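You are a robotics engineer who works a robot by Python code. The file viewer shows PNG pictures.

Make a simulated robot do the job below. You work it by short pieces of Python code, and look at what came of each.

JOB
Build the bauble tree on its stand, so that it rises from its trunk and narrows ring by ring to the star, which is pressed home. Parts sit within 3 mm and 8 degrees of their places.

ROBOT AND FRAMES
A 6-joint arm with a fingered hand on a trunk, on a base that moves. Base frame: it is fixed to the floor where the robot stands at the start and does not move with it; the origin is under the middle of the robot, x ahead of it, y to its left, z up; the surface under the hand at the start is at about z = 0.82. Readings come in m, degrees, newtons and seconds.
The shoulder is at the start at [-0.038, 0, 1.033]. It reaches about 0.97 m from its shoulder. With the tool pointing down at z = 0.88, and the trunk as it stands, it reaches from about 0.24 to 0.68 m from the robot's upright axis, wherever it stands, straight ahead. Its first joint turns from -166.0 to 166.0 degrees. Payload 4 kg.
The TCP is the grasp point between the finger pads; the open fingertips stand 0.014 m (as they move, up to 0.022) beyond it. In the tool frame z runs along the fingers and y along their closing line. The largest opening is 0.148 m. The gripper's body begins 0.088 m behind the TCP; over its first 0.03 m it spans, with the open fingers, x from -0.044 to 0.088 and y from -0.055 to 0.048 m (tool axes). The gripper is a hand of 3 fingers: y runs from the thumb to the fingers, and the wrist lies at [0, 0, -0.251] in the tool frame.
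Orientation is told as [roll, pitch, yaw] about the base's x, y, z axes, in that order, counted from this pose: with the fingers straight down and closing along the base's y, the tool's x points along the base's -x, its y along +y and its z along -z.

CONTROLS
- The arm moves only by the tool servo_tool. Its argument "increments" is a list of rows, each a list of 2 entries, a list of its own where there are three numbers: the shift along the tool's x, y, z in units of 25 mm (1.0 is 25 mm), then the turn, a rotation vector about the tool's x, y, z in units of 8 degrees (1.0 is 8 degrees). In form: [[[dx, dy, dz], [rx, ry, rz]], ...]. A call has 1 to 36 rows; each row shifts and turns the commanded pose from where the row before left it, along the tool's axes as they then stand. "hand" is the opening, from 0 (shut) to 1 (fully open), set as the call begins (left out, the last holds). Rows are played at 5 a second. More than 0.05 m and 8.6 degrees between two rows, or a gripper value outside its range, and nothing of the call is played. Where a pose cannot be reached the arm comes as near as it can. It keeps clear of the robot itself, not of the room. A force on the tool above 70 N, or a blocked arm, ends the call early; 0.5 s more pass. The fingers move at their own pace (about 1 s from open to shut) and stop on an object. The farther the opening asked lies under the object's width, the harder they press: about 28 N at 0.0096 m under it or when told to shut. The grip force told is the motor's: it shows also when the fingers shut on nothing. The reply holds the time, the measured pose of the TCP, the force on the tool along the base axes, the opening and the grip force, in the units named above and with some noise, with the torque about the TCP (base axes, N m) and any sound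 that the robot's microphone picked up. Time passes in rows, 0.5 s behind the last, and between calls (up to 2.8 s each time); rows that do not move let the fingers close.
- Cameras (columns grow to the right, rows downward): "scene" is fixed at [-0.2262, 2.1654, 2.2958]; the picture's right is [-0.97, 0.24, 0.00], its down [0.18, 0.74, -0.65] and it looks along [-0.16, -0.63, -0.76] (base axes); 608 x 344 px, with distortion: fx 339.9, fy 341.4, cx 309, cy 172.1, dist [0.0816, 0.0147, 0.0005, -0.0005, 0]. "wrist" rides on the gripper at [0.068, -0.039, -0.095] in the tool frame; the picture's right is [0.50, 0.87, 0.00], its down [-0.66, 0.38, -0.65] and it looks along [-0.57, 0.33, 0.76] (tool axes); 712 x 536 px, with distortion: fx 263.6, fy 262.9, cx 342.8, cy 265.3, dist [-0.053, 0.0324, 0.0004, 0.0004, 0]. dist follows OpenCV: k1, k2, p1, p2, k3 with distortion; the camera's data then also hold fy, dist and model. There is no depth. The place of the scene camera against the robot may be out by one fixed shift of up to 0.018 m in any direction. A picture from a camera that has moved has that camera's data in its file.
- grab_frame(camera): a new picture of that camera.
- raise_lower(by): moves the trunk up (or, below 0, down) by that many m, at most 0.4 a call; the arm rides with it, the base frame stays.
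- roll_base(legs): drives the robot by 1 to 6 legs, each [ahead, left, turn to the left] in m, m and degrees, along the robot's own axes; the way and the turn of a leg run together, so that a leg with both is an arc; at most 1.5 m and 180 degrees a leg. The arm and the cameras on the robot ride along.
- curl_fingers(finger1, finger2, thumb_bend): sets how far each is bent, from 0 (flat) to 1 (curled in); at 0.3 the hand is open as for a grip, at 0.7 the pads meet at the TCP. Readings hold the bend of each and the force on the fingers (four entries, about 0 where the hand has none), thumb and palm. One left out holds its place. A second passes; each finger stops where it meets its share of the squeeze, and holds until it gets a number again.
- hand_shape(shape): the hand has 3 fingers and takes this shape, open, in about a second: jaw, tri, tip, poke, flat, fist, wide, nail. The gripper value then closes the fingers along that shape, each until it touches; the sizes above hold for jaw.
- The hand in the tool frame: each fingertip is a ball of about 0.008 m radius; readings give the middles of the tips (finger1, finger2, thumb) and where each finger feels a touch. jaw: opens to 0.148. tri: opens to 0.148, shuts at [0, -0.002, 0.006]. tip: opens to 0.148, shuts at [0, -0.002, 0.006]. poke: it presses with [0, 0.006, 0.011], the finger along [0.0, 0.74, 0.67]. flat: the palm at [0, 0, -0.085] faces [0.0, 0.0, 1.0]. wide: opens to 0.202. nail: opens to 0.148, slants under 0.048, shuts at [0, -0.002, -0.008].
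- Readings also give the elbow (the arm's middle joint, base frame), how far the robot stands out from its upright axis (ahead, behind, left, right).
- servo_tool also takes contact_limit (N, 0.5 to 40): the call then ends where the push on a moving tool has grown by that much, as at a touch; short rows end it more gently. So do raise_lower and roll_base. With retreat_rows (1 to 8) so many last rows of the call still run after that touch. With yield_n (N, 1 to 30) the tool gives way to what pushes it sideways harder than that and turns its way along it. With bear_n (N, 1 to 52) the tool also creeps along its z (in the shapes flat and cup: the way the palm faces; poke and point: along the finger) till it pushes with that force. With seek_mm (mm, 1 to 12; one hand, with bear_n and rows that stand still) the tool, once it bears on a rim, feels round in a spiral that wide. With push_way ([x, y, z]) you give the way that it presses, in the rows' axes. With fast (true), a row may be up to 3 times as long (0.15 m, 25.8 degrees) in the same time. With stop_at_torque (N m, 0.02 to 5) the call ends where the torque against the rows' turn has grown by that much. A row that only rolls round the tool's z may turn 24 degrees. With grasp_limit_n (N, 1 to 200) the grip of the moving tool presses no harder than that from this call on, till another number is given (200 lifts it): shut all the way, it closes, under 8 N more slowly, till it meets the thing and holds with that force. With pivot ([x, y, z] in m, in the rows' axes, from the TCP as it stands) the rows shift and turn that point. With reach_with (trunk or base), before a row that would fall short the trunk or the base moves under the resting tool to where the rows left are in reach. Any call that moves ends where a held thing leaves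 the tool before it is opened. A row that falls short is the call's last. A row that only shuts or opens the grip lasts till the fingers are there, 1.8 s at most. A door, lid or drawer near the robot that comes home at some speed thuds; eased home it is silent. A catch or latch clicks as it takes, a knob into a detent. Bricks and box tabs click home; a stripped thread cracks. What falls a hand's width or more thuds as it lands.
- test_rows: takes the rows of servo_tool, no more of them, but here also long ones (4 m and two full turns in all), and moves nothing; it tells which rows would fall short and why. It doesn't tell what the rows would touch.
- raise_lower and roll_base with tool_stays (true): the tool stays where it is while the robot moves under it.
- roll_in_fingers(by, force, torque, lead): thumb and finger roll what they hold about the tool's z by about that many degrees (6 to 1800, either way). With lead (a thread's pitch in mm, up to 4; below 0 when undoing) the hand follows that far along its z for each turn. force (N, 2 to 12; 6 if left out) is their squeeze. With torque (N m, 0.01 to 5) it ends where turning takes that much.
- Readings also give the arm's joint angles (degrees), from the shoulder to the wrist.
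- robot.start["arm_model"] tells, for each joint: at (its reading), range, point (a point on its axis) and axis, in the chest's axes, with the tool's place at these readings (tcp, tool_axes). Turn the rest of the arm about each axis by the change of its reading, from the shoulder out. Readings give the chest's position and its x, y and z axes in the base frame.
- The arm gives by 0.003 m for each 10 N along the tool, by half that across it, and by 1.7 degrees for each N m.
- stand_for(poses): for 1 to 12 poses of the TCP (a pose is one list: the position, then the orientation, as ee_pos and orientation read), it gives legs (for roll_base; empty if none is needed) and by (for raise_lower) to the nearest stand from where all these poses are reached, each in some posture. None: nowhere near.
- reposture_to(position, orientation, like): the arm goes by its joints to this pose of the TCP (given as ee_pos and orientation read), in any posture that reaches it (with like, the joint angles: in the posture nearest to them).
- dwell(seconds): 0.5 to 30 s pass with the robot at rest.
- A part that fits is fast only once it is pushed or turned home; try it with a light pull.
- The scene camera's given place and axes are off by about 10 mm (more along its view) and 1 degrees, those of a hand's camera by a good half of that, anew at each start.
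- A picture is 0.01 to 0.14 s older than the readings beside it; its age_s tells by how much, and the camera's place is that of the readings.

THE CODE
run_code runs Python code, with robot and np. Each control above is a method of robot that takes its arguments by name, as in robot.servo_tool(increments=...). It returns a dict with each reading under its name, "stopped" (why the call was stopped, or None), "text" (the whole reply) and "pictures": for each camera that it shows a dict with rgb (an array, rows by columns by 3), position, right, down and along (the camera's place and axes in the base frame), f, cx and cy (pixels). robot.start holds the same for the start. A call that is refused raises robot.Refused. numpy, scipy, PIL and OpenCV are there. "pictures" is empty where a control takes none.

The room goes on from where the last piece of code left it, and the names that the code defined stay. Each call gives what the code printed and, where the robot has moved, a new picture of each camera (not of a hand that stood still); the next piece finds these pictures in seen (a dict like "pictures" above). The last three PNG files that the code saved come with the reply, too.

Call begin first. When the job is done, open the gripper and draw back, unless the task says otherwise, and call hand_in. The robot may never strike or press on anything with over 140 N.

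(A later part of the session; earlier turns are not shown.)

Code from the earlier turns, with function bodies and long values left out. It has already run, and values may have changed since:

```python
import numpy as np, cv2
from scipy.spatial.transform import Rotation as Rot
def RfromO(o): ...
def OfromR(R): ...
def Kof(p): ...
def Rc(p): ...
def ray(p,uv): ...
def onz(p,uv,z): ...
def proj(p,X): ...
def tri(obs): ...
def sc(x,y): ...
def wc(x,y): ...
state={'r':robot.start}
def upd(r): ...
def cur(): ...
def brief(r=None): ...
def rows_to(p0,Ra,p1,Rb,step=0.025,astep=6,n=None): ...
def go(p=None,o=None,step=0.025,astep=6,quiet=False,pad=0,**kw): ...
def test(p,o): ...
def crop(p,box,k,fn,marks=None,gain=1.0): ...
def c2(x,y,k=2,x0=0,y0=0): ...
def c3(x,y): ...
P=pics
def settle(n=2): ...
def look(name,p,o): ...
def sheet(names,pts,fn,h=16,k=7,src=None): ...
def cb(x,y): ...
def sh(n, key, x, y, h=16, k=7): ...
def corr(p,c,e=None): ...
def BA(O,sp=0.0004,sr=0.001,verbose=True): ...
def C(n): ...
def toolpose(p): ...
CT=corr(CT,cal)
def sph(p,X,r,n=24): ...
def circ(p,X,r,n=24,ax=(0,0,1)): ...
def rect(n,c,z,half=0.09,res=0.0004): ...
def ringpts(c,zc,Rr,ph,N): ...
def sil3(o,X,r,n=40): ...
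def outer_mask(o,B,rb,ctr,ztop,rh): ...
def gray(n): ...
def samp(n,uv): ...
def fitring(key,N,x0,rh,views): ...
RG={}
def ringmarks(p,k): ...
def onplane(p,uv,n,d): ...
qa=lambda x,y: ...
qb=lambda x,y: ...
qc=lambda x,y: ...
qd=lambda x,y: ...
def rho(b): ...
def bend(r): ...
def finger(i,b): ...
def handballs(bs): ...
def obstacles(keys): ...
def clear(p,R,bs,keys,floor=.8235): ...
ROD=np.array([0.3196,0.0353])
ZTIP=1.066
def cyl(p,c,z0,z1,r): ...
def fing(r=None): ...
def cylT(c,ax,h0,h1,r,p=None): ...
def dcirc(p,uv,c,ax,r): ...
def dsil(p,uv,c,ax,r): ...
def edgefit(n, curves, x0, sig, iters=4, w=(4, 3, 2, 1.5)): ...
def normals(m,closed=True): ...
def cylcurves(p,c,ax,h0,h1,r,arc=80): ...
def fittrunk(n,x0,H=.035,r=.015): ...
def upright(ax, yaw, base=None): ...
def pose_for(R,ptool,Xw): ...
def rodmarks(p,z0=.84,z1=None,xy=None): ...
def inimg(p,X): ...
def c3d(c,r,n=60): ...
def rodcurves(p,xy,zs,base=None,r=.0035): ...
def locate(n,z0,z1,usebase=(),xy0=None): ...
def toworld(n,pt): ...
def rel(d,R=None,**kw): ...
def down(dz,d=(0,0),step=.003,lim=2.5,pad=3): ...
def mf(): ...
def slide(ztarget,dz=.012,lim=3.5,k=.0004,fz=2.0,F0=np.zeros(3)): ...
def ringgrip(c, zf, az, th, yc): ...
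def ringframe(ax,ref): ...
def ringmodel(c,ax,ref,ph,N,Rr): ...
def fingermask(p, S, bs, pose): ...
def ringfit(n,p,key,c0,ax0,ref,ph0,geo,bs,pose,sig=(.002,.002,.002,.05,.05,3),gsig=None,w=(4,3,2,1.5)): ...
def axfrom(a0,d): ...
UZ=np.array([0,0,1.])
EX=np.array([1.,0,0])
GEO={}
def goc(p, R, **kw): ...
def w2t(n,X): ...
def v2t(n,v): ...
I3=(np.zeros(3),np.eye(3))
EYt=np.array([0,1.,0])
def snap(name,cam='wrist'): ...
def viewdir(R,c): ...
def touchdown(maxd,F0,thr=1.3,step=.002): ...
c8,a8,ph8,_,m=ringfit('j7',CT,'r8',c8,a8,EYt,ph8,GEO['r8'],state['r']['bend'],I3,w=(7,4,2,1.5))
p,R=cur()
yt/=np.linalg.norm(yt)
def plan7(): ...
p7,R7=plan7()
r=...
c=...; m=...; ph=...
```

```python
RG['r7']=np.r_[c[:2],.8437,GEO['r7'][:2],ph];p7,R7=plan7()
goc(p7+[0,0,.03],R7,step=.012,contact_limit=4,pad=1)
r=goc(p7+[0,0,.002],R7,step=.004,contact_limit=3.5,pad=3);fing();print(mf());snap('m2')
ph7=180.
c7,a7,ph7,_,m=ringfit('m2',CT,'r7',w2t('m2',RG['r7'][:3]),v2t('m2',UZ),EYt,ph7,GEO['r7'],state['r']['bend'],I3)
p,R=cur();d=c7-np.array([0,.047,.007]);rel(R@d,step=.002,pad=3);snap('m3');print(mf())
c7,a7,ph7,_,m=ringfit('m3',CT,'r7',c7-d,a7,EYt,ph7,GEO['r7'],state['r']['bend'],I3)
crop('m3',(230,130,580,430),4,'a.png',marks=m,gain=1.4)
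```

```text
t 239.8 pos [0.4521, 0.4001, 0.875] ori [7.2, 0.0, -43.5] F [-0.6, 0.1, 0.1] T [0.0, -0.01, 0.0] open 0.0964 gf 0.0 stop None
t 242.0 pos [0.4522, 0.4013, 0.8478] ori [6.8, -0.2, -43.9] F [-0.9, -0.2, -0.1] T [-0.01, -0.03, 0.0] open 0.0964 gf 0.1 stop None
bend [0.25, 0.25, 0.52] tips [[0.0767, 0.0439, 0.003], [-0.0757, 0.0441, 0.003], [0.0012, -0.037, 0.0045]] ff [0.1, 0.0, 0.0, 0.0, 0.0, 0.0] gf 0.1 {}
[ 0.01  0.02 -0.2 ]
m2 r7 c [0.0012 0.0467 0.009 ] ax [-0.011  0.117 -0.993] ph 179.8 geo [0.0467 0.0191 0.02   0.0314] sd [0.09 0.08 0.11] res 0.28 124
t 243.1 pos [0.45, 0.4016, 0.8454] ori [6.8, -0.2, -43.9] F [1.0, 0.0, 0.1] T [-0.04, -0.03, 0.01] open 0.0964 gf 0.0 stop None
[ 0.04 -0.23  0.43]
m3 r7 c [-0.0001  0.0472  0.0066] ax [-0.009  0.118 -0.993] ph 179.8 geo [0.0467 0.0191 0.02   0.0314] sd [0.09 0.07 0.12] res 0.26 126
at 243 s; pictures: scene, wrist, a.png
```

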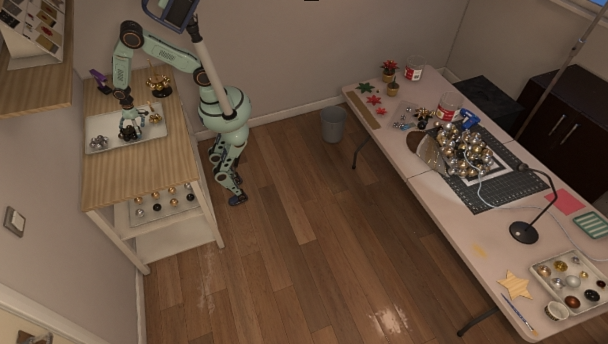

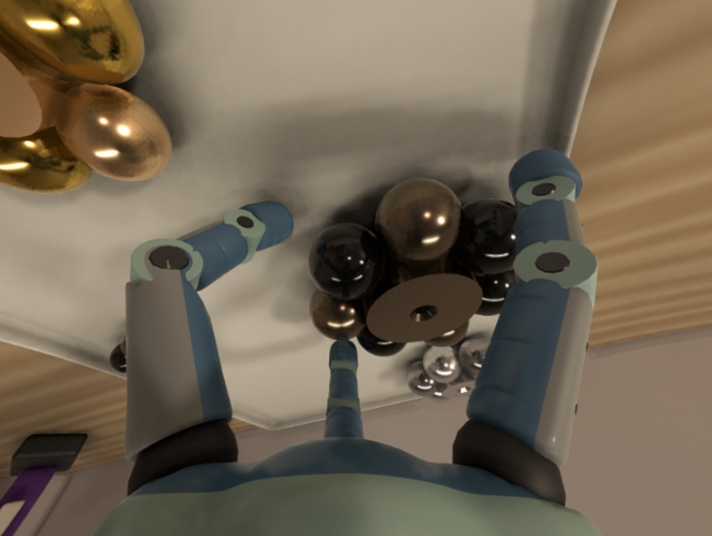

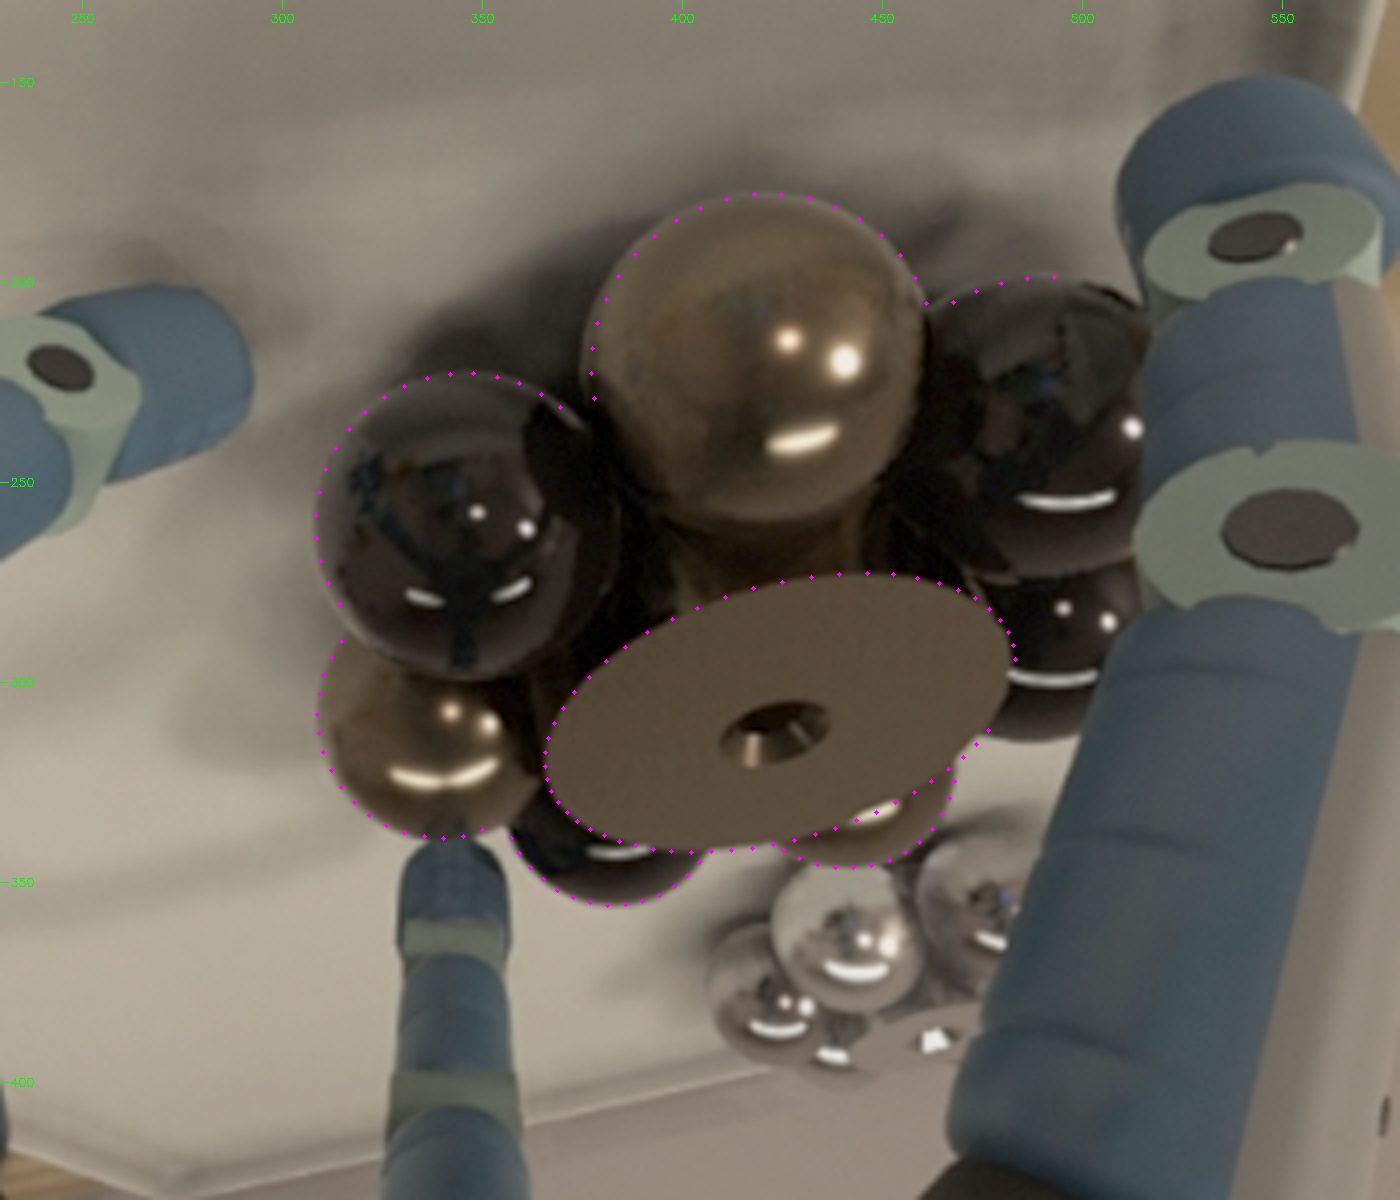

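```python
def fit7(n,w=(6,4,2,1.5)):
    global c7,a7,ph7,m
    snap(n);c7,a7,ph7,_,m=ringfit(n,CT,'r7',c7,a7,EYt,ph7,GEO['r7'],state['r']['bend'],I3,w=w)
for b in(.33,.37,.395):
    r=upd(robot.curl_fingers(finger1=b,finger2=b));fing();print(mf())
fit7('m4')
for b in(.56,.58,.595,.61):
    r=upd(robot.curl_fingers(thumb_bend=b));fing()
    if r['finger forces'][4]>.5: break
fit7('m5')
rel([0,0,.012],step=.003,pad=4);fing();print(mf());fit7('m6')
upd(robot.dwell(seconds=2));fing();print(mf());fit7('m7')
crop('m7',(230,130,580,430),4,'a.png',marks=m,gain=1.4)
```

```text
bend [0.32, 0.32, 0.52] tips [[0.068, 0.0385, 0.0062], [-0.0671, 0.0384, 0.0063], [0.0001, -0.0377, 0.0033]] ff [0.1, 0.1, 0.0, 0.0, 0.1, 0.0] gf 0.2 {}
[ 0.13 -0.06  0.21]
bend [0.37, 0.37, 0.52] tips [[0.0601, 0.0353, 0.0058], [-0.0596, 0.0346, 0.0057], [0.0003, -0.0403, 0.005]] ff [0.2, 0.2, 0.0, 0.0, 0.0, 0.0] gf 0.0 {}
[ 0.02  0.11 -0.2 ]
bend [0.39, 0.39, 0.52] tips [[0.0583, 0.033, 0.0058], [-0.0557, 0.0316, 0.0061], [-0.0004, -0.0406, 0.006]] ff [3.3, 3.4, 0.0, 0.0, 0.0, 0.0] gf 3.1 {'touch': [[0.0531, 0.0319, 0.0048], [-0.052, 0.0309, 0.0052], None]}
[ 0.06  0.15 -0.06]
m4 r7 c [-0.0002  0.0465  0.007 ] ax [-0.012  0.126 -0.992] ph 179.7 geo [0.0467 0.0191 0.02   0.0314] sd [0.1  0.08 0.1 ] res 0.18 100
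bend [0.39, 0.38, 0.56] tips [[0.0559, 0.0312, 0.0066], [-0.0579, 0.0342, 0.0056], [0.0009, -0.0353, 0.0064]] ff [2.8, 2.8, 0.0, 0.1, 0.0, 0.0] gf 2.8 {'touch': [[0.0517, 0.0317, 0.0058], [-0.0541, 0.0329, 0.0062], None]}
bend [0.38, 0.39, 0.57] tips [[0.0581, 0.0331, 0.0052], [-0.0557, 0.0318, 0.007], [-0.0001, -0.0323, 0.0057]] ff [2.7, 2.7, 0.0, 0.0, 0.0, 0.1] gf 2.9 {'touch': [[0.0531, 0.0331, 0.0064], [-0.0518, 0.0332, 0.0056], None]}
bend [0.39, 0.38, 0.59] tips [[0.0565, 0.0316, 0.0064], [-0.058, 0.0351, 0.005], [0.0001, -0.0287, 0.0066]] ff [2.7, 2.8, 0.0, 0.0, 0.1, 0.0] gf 3.3 {'touch': [[0.0512, 0.0318, 0.0061], [-0.054, 0.0334, 0.0048], None]}
bend [0.38, 0.39, 0.61] tips [[0.0583, 0.0346, 0.0051], [-0.0567, 0.0324, 0.0066], [-0.0002, -0.0234, 0.0059]] ff [2.4, 3.0, 0.0, 0.0, 2.0, 0.1] gf 3.9 {'touch': [[0.0528, 0.0336, 0.0051], [-0.0525, 0.0308, 0.0059], [-0.0001, -0.0181, 0.0053]]}
m5 r7 c [0.0006 0.047  0.006 ] ax [-0.025  0.124 -0.992] ph 178.5 geo [0.0467 0.0191 0.02   0.0314] sd [0.18 0.12 0.17] res 0.21 94
t 252.1 pos [0.4501, 0.4014, 0.857] ori [6.6, -0.2, -44.1] F [0.2, 0.5, -0.1] T [-0.01, 0.02, 0.01] open 0.0644 gf 3.0 stop None
bend [0.4, 0.38, 0.61] tips [[0.0555, 0.0312, 0.0066], [-0.0586, 0.0328, 0.0051], [-0.0002, -0.025, 0.0052]] ff [2.8, 2.9, 0.0, 0.0, 0.1, 0.0] gf 3.0 {'touch': [[0.051, 0.031, 0.006], [-0.0537, 0.0318, 0.0055], None]}
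[-0.06 -0.06 -0.56]
m6 r7 c [-0.002   0.0459  0.0085] ax [ 0.012  0.239 -0.971] ph 180.5 geo [0.0467 0.0191 0.02   0.0314] sd [0.12 0.09 0.13] res 0.18 92
bend [0.4, 0.38, 0.61] tips [[0.0555, 0.0312, 0.0066], [-0.0586, 0.0328, 0.0051], [-0.0002, -0.025, 0.0052]] ff [2.8, 2.9, 0.1, 0.0, 0.0, 0.0] gf 3.3 {'touch': [[0.0509, 0.0312, 0.0058], [-0.0537, 0.0323, 0.0046], None]}
[-0.05 -0.21 -0.64]
m7 r7 c [-0.0018  0.0458  0.0083] ax [ 0.011  0.237 -0.971] ph 180.7 geo [0.0467 0.0191 0.02   0.0314] sd [0.1  0.08 0.11] res 0.2 102
at 254 s; pictures: scene, wrist, a.png
```

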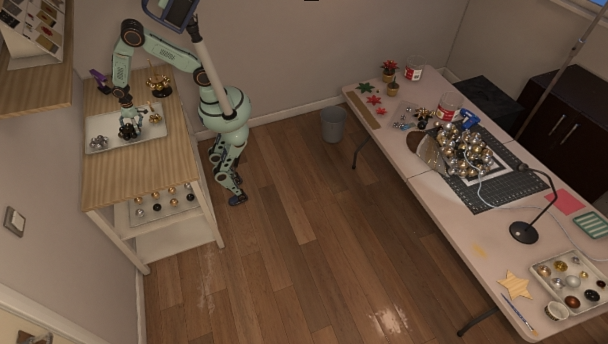

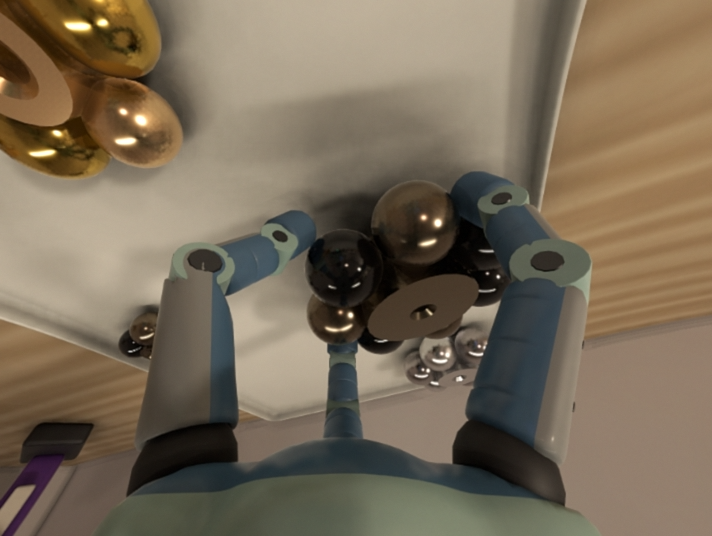

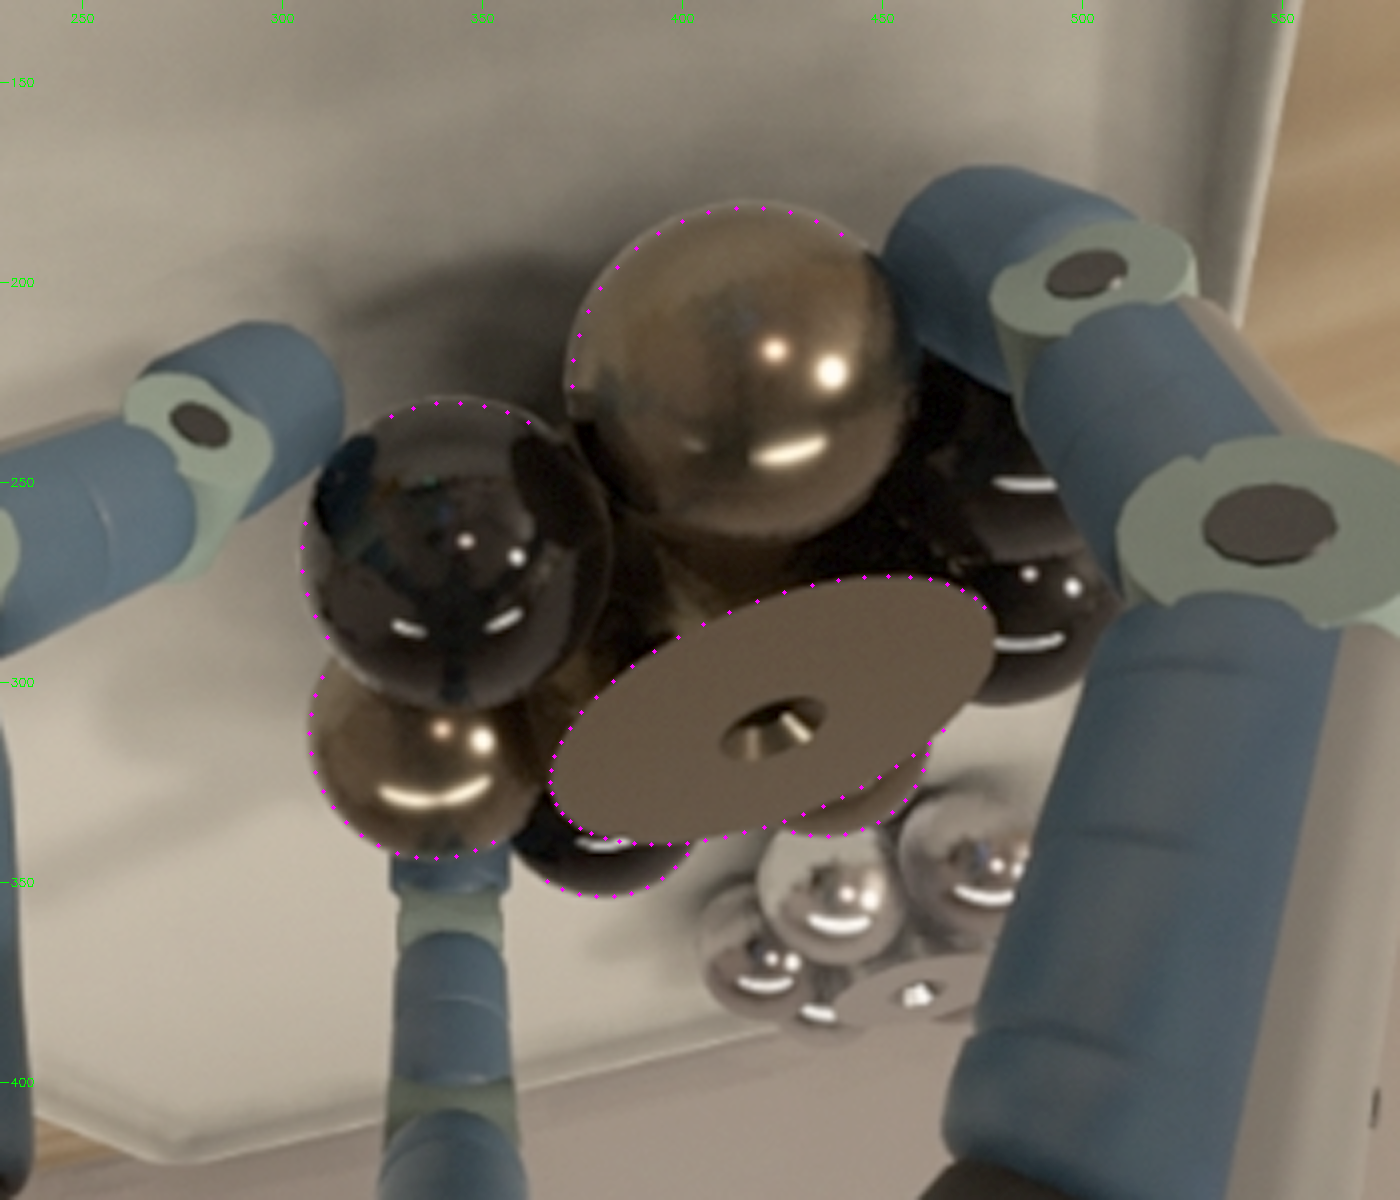

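```python
r=upd(robot.curl_fingers(thumb_bend=.55))
rel([0,0,-.0105],step=.002,pad=3,contact_limit=4);fing();print(mf());fit7('m8',w=(9,5,2,1.5))
r=upd(robot.curl_fingers(finger1=.30,finger2=.30));fing();fit7('m9')
cw=toworld('m9',c7);print(cw)
R=toolpose(P['m9'])[1];Rn=RfromO([0,0,OfromR(R)[2]+ (ph7-180)])@Rot.from_euler('x',-4.5,degrees=True).as_matrix()
goc(cw-Rn@np.array([0,.0465,.0105]),Rn,step=.002,astep=1,pad=3);print(mf())
c7=w2t('m9',cw)*0+np.array([0,.0465,.0105]);a7=Rn.T@UZ;ph7=180;fit7('m10')
crop('m10',(230,130,580,430),4,'a.png',marks=m,gain=1.4)
```

```text
t 257.0 pos [0.4512, 0.4013, 0.8479] ori [6.6, -0.2, -44.1] F [-0.7, -0.6, -1.2] T [-0.01, 0.0, 0.01] open 0.0758 gf 3.6 stop None
bend [0.38, 0.39, 0.55] tips [[0.0579, 0.0355, 0.0056], [-0.0555, 0.0333, 0.0062], [0.0001, -0.0356, 0.0054]] ff [3.1, 3.2, 0.1, 0.0, 0.0, 0.1] gf 3.6 {'touch': [[0.0532, 0.0336, 0.0048], [-0.0514, 0.0329, 0.0054], None]}
[ 0.01  0.06 -0.16]
m8 r7 c [0.     0.0478 0.0076] ax [-0.011  0.166 -0.986] ph 179.5 geo [0.0467 0.0191 0.02   0.0314] sd [0.1  0.09 0.1 ] res 0.22 103
bend [0.37, 0.38, 0.55] tips [[0.0582, 0.0358, 0.0084], [-0.0571, 0.0332, 0.0081], [0.0008, -0.0359, 0.0057]] ff [1.9, 1.8, 0.0, 0.0, 0.0, 0.0] gf 1.7 {'touch': [[0.0533, 0.0351, 0.008], [-0.0528, 0.0353, 0.0084], None]}
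m9 r7 c [0.0009 0.0477 0.0086] ax [-0.015  0.111 -0.994] ph 178.5 geo [0.0467 0.0191 0.02   0.0314] sd [0.16 0.12 0.16] res 0.15 101
[0.48286199 0.4361207  0.84371643]
t 259.3 pos [0.4503, 0.4028, 0.8512] ori [4.5, 0.1, -45.5] F [0.3, -0.3, -0.4] T [-0.03, 0.02, 0.01] open 0.0766 gf 1.6 stop None
[ 0.04 -0.15 -0.71]
m10 r7 c [0.0005 0.0484 0.009 ] ax [-0.015  0.104 -0.995] ph 178.6 geo [0.0467 0.0191 0.02   0.0314] sd [0.11 0.09 0.12] res 0.25 111
at 259 s; pictures: scene, wrist, a.png
```

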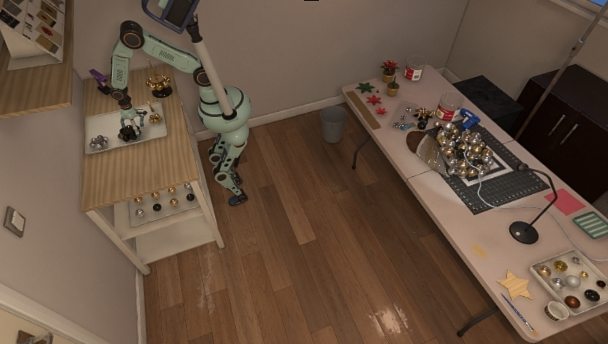

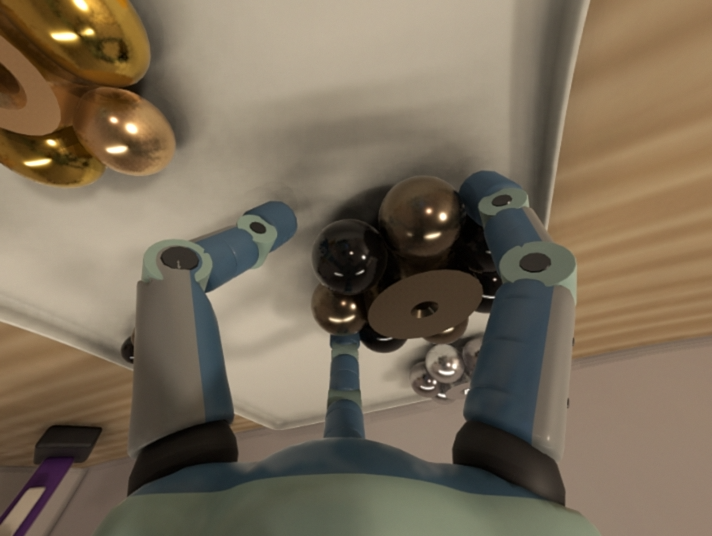

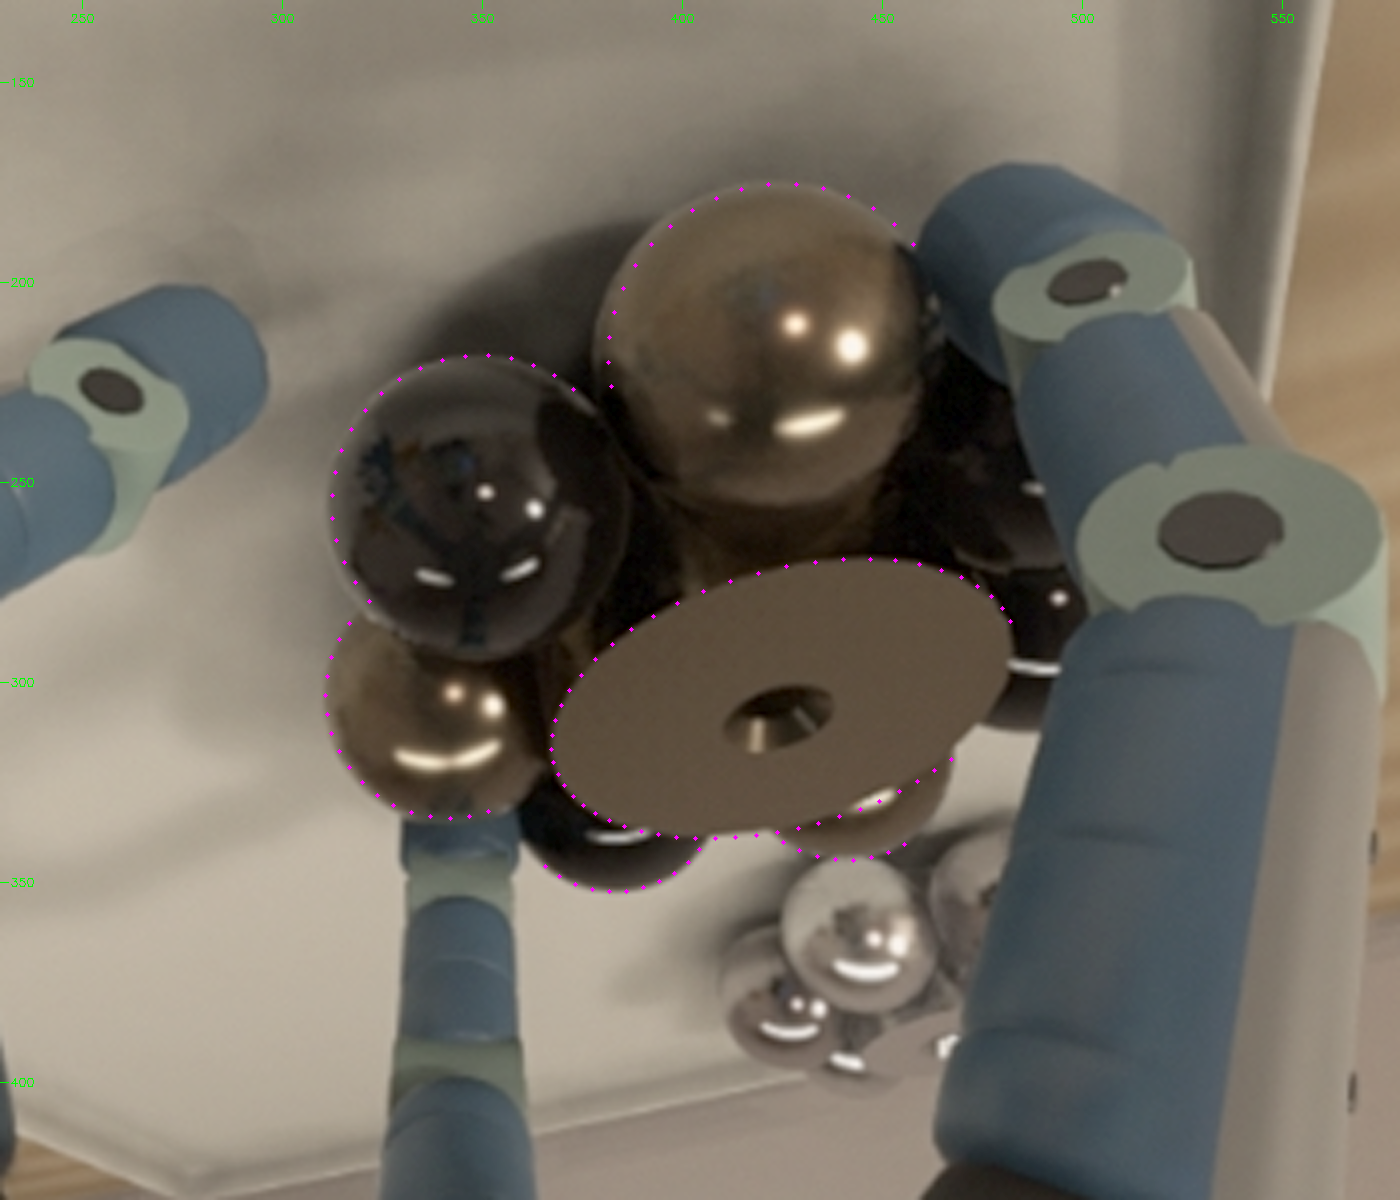

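```python
rel([0,0,-.0015],step=.002,pad=2);print(mf())
for i in range(3):
    r=upd(robot.curl_fingers(finger1=.28,finger2=.28,thumb_bend=.53));fing();print(mf())
    if max(r['bend'][:2])<.3: break
fit7('m11');cw=toworld('m11',c7);print(cw,toolpose(P['m11'])[1]@a7)
```

```text
t 260.0 pos [0.4507, 0.4038, 0.849] ori [4.4, 0.2, -45.4] F [-0.5, 0.6, 0.2] T [0.0, -0.03, 0.02] open 0.0766 gf 2.0 stop None
[-0.22  0.3  -0.57]
bend [0.32, 0.33, 0.53] tips [[0.0667, 0.0407, 0.0079], [-0.0669, 0.0395, 0.0088], [-0.0001, -0.0398, 0.0058]] ff [0.0, 0.0, 0.0, 0.0, 0.1, 0.1] gf 0.1 {}
[-0.16  0.1   0.43]
bend [0.28, 0.28, 0.53] tips [[0.0734, 0.0421, 0.0058], [-0.0724, 0.0426, 0.0053], [0.0006, -0.0364, 0.004]] ff [0.1, 0.0, 0.1, 0.1, 0.0, 0.0] gf 0.0 {}
[-0.13 -0.18 -0.05]
m11 r7 c [0.0007 0.0489 0.0088] ax [-0.005  0.077 -0.997] ph 179.2 geo [0.0467 0.0191 0.02   0.0314] sd [0.11 0.09 0.12] res 0.2 113
[0.48424604 0.43921563 0.84470969] [ 0.00373346 -0.00597275  0.99998373]
at 262 s; pictures: scene, wrist
```

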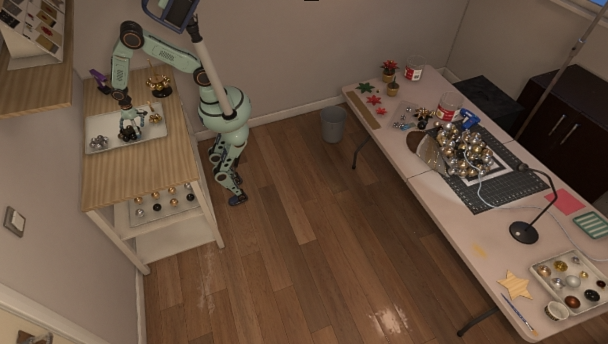

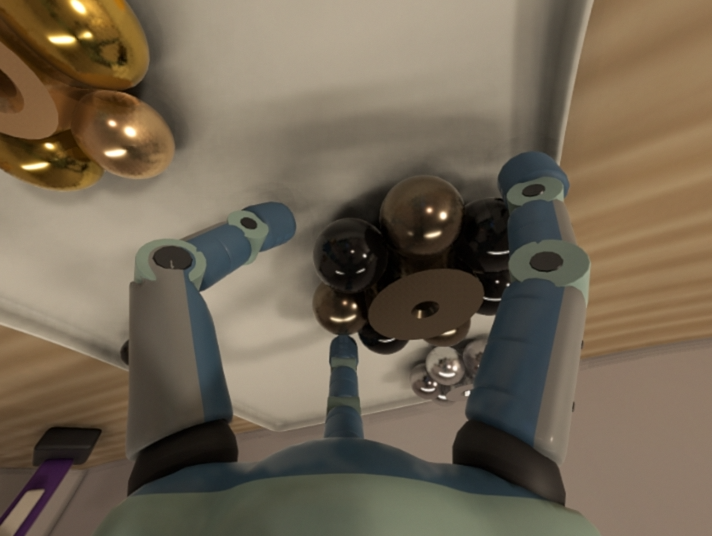

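```python
p,R=cur();rel(R@np.array([.0005,.0018,-.0008]),step=.002,pad=2,quiet=True)
for b in(.36,.39,.415):
    r=upd(robot.curl_fingers(finger1=b,finger2=b));fing()
fit7('m12')
for b in(.58,.60,.615,.63):
    r=upd(robot.curl_fingers(thumb_bend=b));fing()
    if r['finger forces'][4]>1.2: break
fit7('m13')
rel([0,0,.012],step=.003,pad=4);fing();print(mf());fit7('m14')
upd(robot.dwell(seconds=2));fing();print(mf());fit7('m15')
crop('m15',(230,130,580,430),4,'a.png',marks=m,gain=1.4)
```

```text
bend [0.35, 0.35, 0.53] tips [[0.0634, 0.0368, 0.007], [-0.0645, 0.0371, 0.0059], [-0.0007, -0.0369, 0.0054]] ff [0.0, 0.1, 0.0, 0.1, 0.1, 0.0] gf 0.0 {}
bend [0.39, 0.39, 0.53] tips [[0.0572, 0.0323, 0.005], [-0.057, 0.0318, 0.0053], [0.0007, -0.0403, 0.0058]] ff [2.6, 3.0, 0.1, 0.0, 0.0, 0.0] gf 2.6 {'touch': [[0.052, 0.0294, 0.0059], [-0.0534, 0.0313, 0.0062], None]}
bend [0.4, 0.4, 0.53] tips [[0.0567, 0.0308, 0.0059], [-0.0559, 0.0307, 0.0067], [0.0007, -0.0403, 0.0058]] ff [5.9, 6.3, 0.1, 0.0, 0.0, 0.1] gf 5.9 {'touch': [[0.0523, 0.0301, 0.007], [-0.0518, 0.0298, 0.0065], None]}
m12 r7 c [-0.0009  0.0448  0.0107] ax [ 0.004  0.078 -0.997] ph 179.9 geo [0.0467 0.0191 0.02   0.0314] sd [0.11 0.08 0.12] res 0.18 101
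bend [0.39, 0.39, 0.57] tips [[0.0559, 0.0329, 0.005], [-0.0557, 0.0329, 0.0066], [0.0006, -0.0322, 0.0063]] ff [6.5, 6.8, 0.1, 0.1, 0.0, 0.0] gf 6.7 {'touch': [[0.0513, 0.0324, 0.0064], [-0.0526, 0.0323, 0.0065], None]}
bend [0.39, 0.4, 0.6] tips [[0.0557, 0.0322, 0.0059], [-0.056, 0.0323, 0.0063], [0.0001, -0.0274, 0.0062]] ff [7.1, 7.5, 0.0, 0.0, 3.3, 0.1] gf 9.4 {'touch': [[0.0522, 0.0296, 0.0069], [-0.0522, 0.0292, 0.0057], [-0.0001, -0.0207, 0.0054]]}
m13 r7 c [-0.0007  0.0454  0.0106] ax [ 0.002  0.074 -0.997] ph 179.8 geo [0.0467 0.0191 0.02   0.0314] sd [0.09 0.08 0.1 ] res 0.22 102
t 270.1 pos [0.4497, 0.4039, 0.8634] ori [4.5, 0.1, -45.5] F [0.6, 0.3, -1.4] T [0.0, 0.02, 0.02] open 0.0663 gf 9.4 stop None
bend [0.39, 0.39, 0.6] tips [[0.0557, 0.0322, 0.0059], [-0.056, 0.0323, 0.0063], [0.0004, -0.0262, 0.006]] ff [7.2, 7.6, 0.0, 0.0, 3.2, 0.0] gf 9.4 {'touch': [[0.0519, 0.029, 0.0055], [-0.0514, 0.0303, 0.006], [0.0003, -0.0201, 0.0062]]}
[ 0.14 -0.01 -0.52]
m14 r7 c [-0.0007  0.0462  0.011 ] ax [ 0.006  0.086 -0.996] ph 179.7 geo [0.0467 0.0191 0.02   0.0314] sd [0.1  0.09 0.11] res 0.21 107
bend [0.39, 0.39, 0.6] tips [[0.0557, 0.0322, 0.0059], [-0.056, 0.0323, 0.0063], [0.0004, -0.0262, 0.006]] ff [7.2, 7.6, 0.0, 0.0, 3.2, 0.0] gf 8.4 {'touch': [[0.0518, 0.0299, 0.0062], [-0.0526, 0.0301, 0.006], [0.0001, -0.0203, 0.0054]]}
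[ 0.12  0.08 -0.57]
m15 r7 c [-0.0007  0.0461  0.011 ] ax [ 0.006  0.087 -0.996] ph 179.8 geo [0.0467 0.0191 0.02   0.0314] sd [0.1  0.08 0.11] res 0.18 106
at 272 s; pictures: scene, wrist, a.png
```

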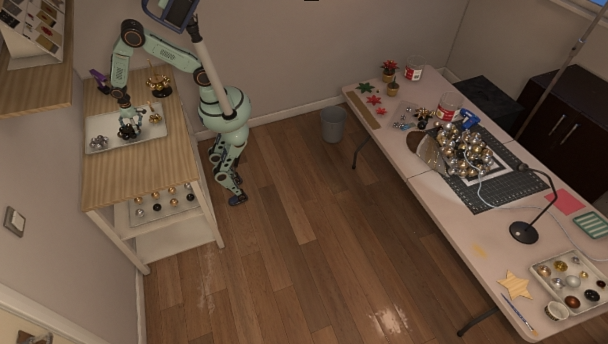

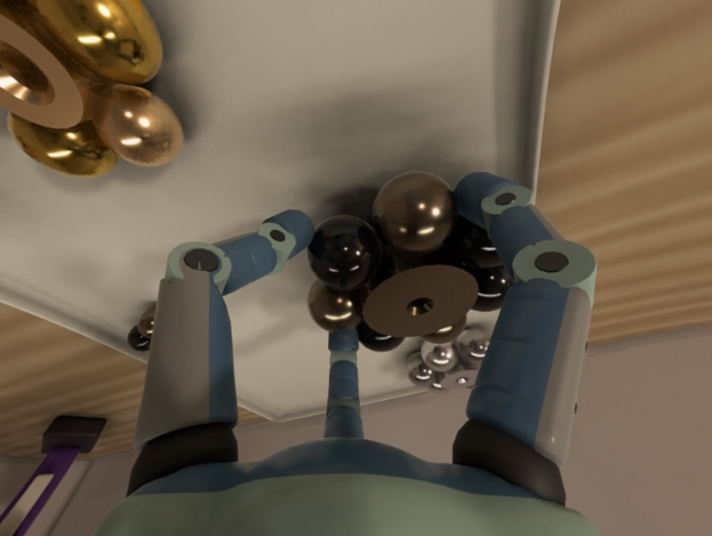

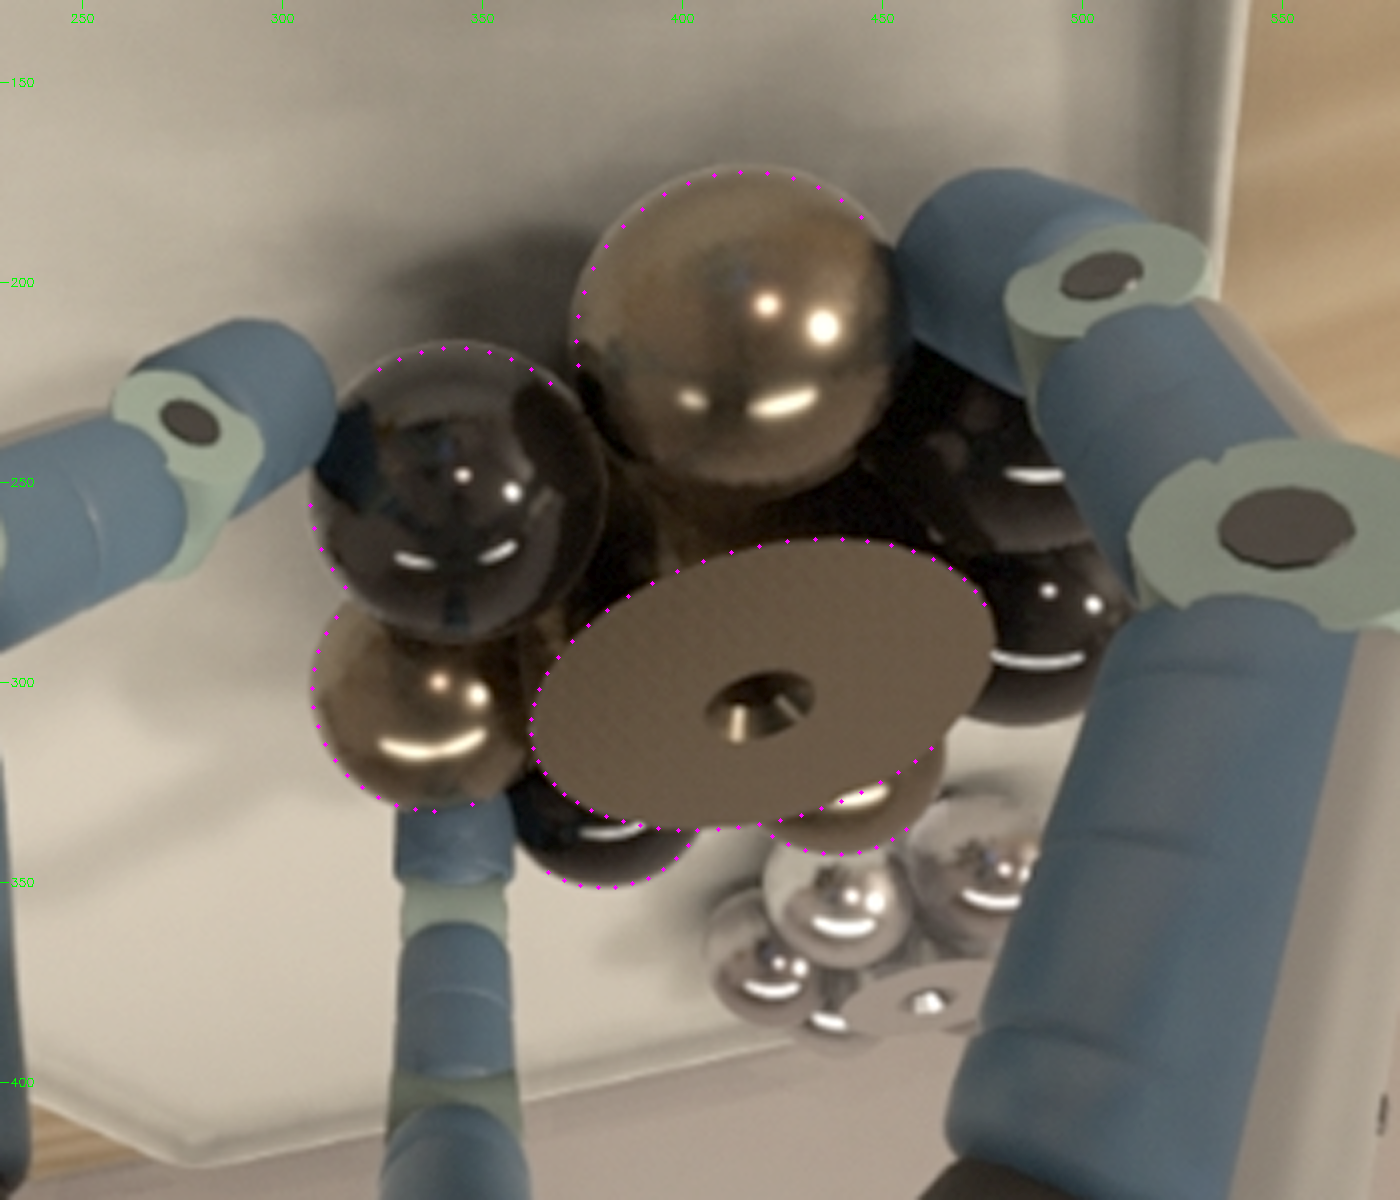

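```python
rel([0,0,.05],step=.01,quiet=True)
RR=upright(a7,-104,[5,0])
go([0.40,0.30,1.0],upright(a7,-75,[5,0]),step=.015,astep=4,quiet=True);go([0.32,0.19,1.13],RR,step=.015,astep=4);fing();fit7('n1')
RR=upright(a7,-104,[5,0]);b7=c7-a7*.02
go(pose_for(RR,b7,np.r_[ROD,ZTIP+.035]),RR,step=.015,quiet=True)
goc(pose_for(RR,b7,np.r_[ROD,ZTIP+.006]),RR,step=.006,pad=2,contact_limit=3.5);fing();fit7('n2')
bw=toworld('n2',c7-a7*.02);print(bw,(ROD-bw[:2])*1000,toolpose(P['n2'])[1]@a7)
c,ax,ph,_,m2=ringfit('n2',C('n2'),'r8',np.r_[ROD,.8995],UZ,EX,8,GEO['r8'],state['r']['bend'],toolpose(P['n2']),sig=(.002,.002,.001,.004,.004,3))
crop('n2',(230,30,580,380),3.5,'a.png',marks=np.vstack([m,m2,rodmarks(C('n2'),z0=.925,z1=.98)]),gain=1.3)
```

```text
t 279.0 pos [0.3217, 0.1894, 1.1293] ori [4.9, 0.6, -103.8] F [-0.5, -0.5, 0.3] T [0.01, -0.01, 0.01] open 0.0663 gf 9.5 stop None
bend [0.39, 0.39, 0.6] tips [[0.0561, 0.0329, 0.0064], [-0.056, 0.0323, 0.0063], [0.0004, -0.0262, 0.006]] ff [7.4, 8.0, 0.1, 0.0, 3.2, 0.0] gf 9.5 {'touch': [[0.0533, 0.0312, 0.007], [-0.0519, 0.0315, 0.0054], [-0.0002, -0.0196, 0.0059]]}
n1 r7 c [-0.0005  0.046   0.0111] ax [ 0.003  0.091 -0.996] ph 180.0 geo [0.0467 0.0191 0.02   0.0314] sd [0.1  0.08 0.11] res 0.18 110
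t 283.2 pos [0.2739, 0.0462, 1.0994] ori [5.0, 0.2, -104.2] F [-0.3, 0.3, -0.2] T [-0.04, 0.01, -0.02] open 0.0663 gf 9.1 stop None
bend [0.39, 0.39, 0.6] tips [[0.0561, 0.0329, 0.0064], [-0.056, 0.0323, 0.0063], [0.0004, -0.0262, 0.006]] ff [7.5, 7.9, 0.1, 0.0, 3.2, 0.0] gf 9.1 {'touch': [[0.0521, 0.0313, 0.0069], [-0.0523, 0.0311, 0.0062], [-0.0004, -0.0205, 0.0056]]}
n2 r7 c [0.0001 0.0456 0.0105] ax [-0.     0.096 -0.995] ph 179.8 geo [0.0467 0.0191 0.02   0.0314] sd [0.11 0.07 0.11] res 0.11 109
[0.31929811 0.03448951 1.07334528] [0.30189161 0.81049105] [ 0.0075287  -0.00913007  0.99990055]
n2 r8 c [0.3198 0.0362 0.8981] ax [ 0.013 -0.006  1.   ] ph 7.7 geo [0.0579 0.0217 0.0223 0.0414] sd [0.1  0.1  0.28] res 0.28 170
at 283 s; pictures: scene, wrist, a.png
```

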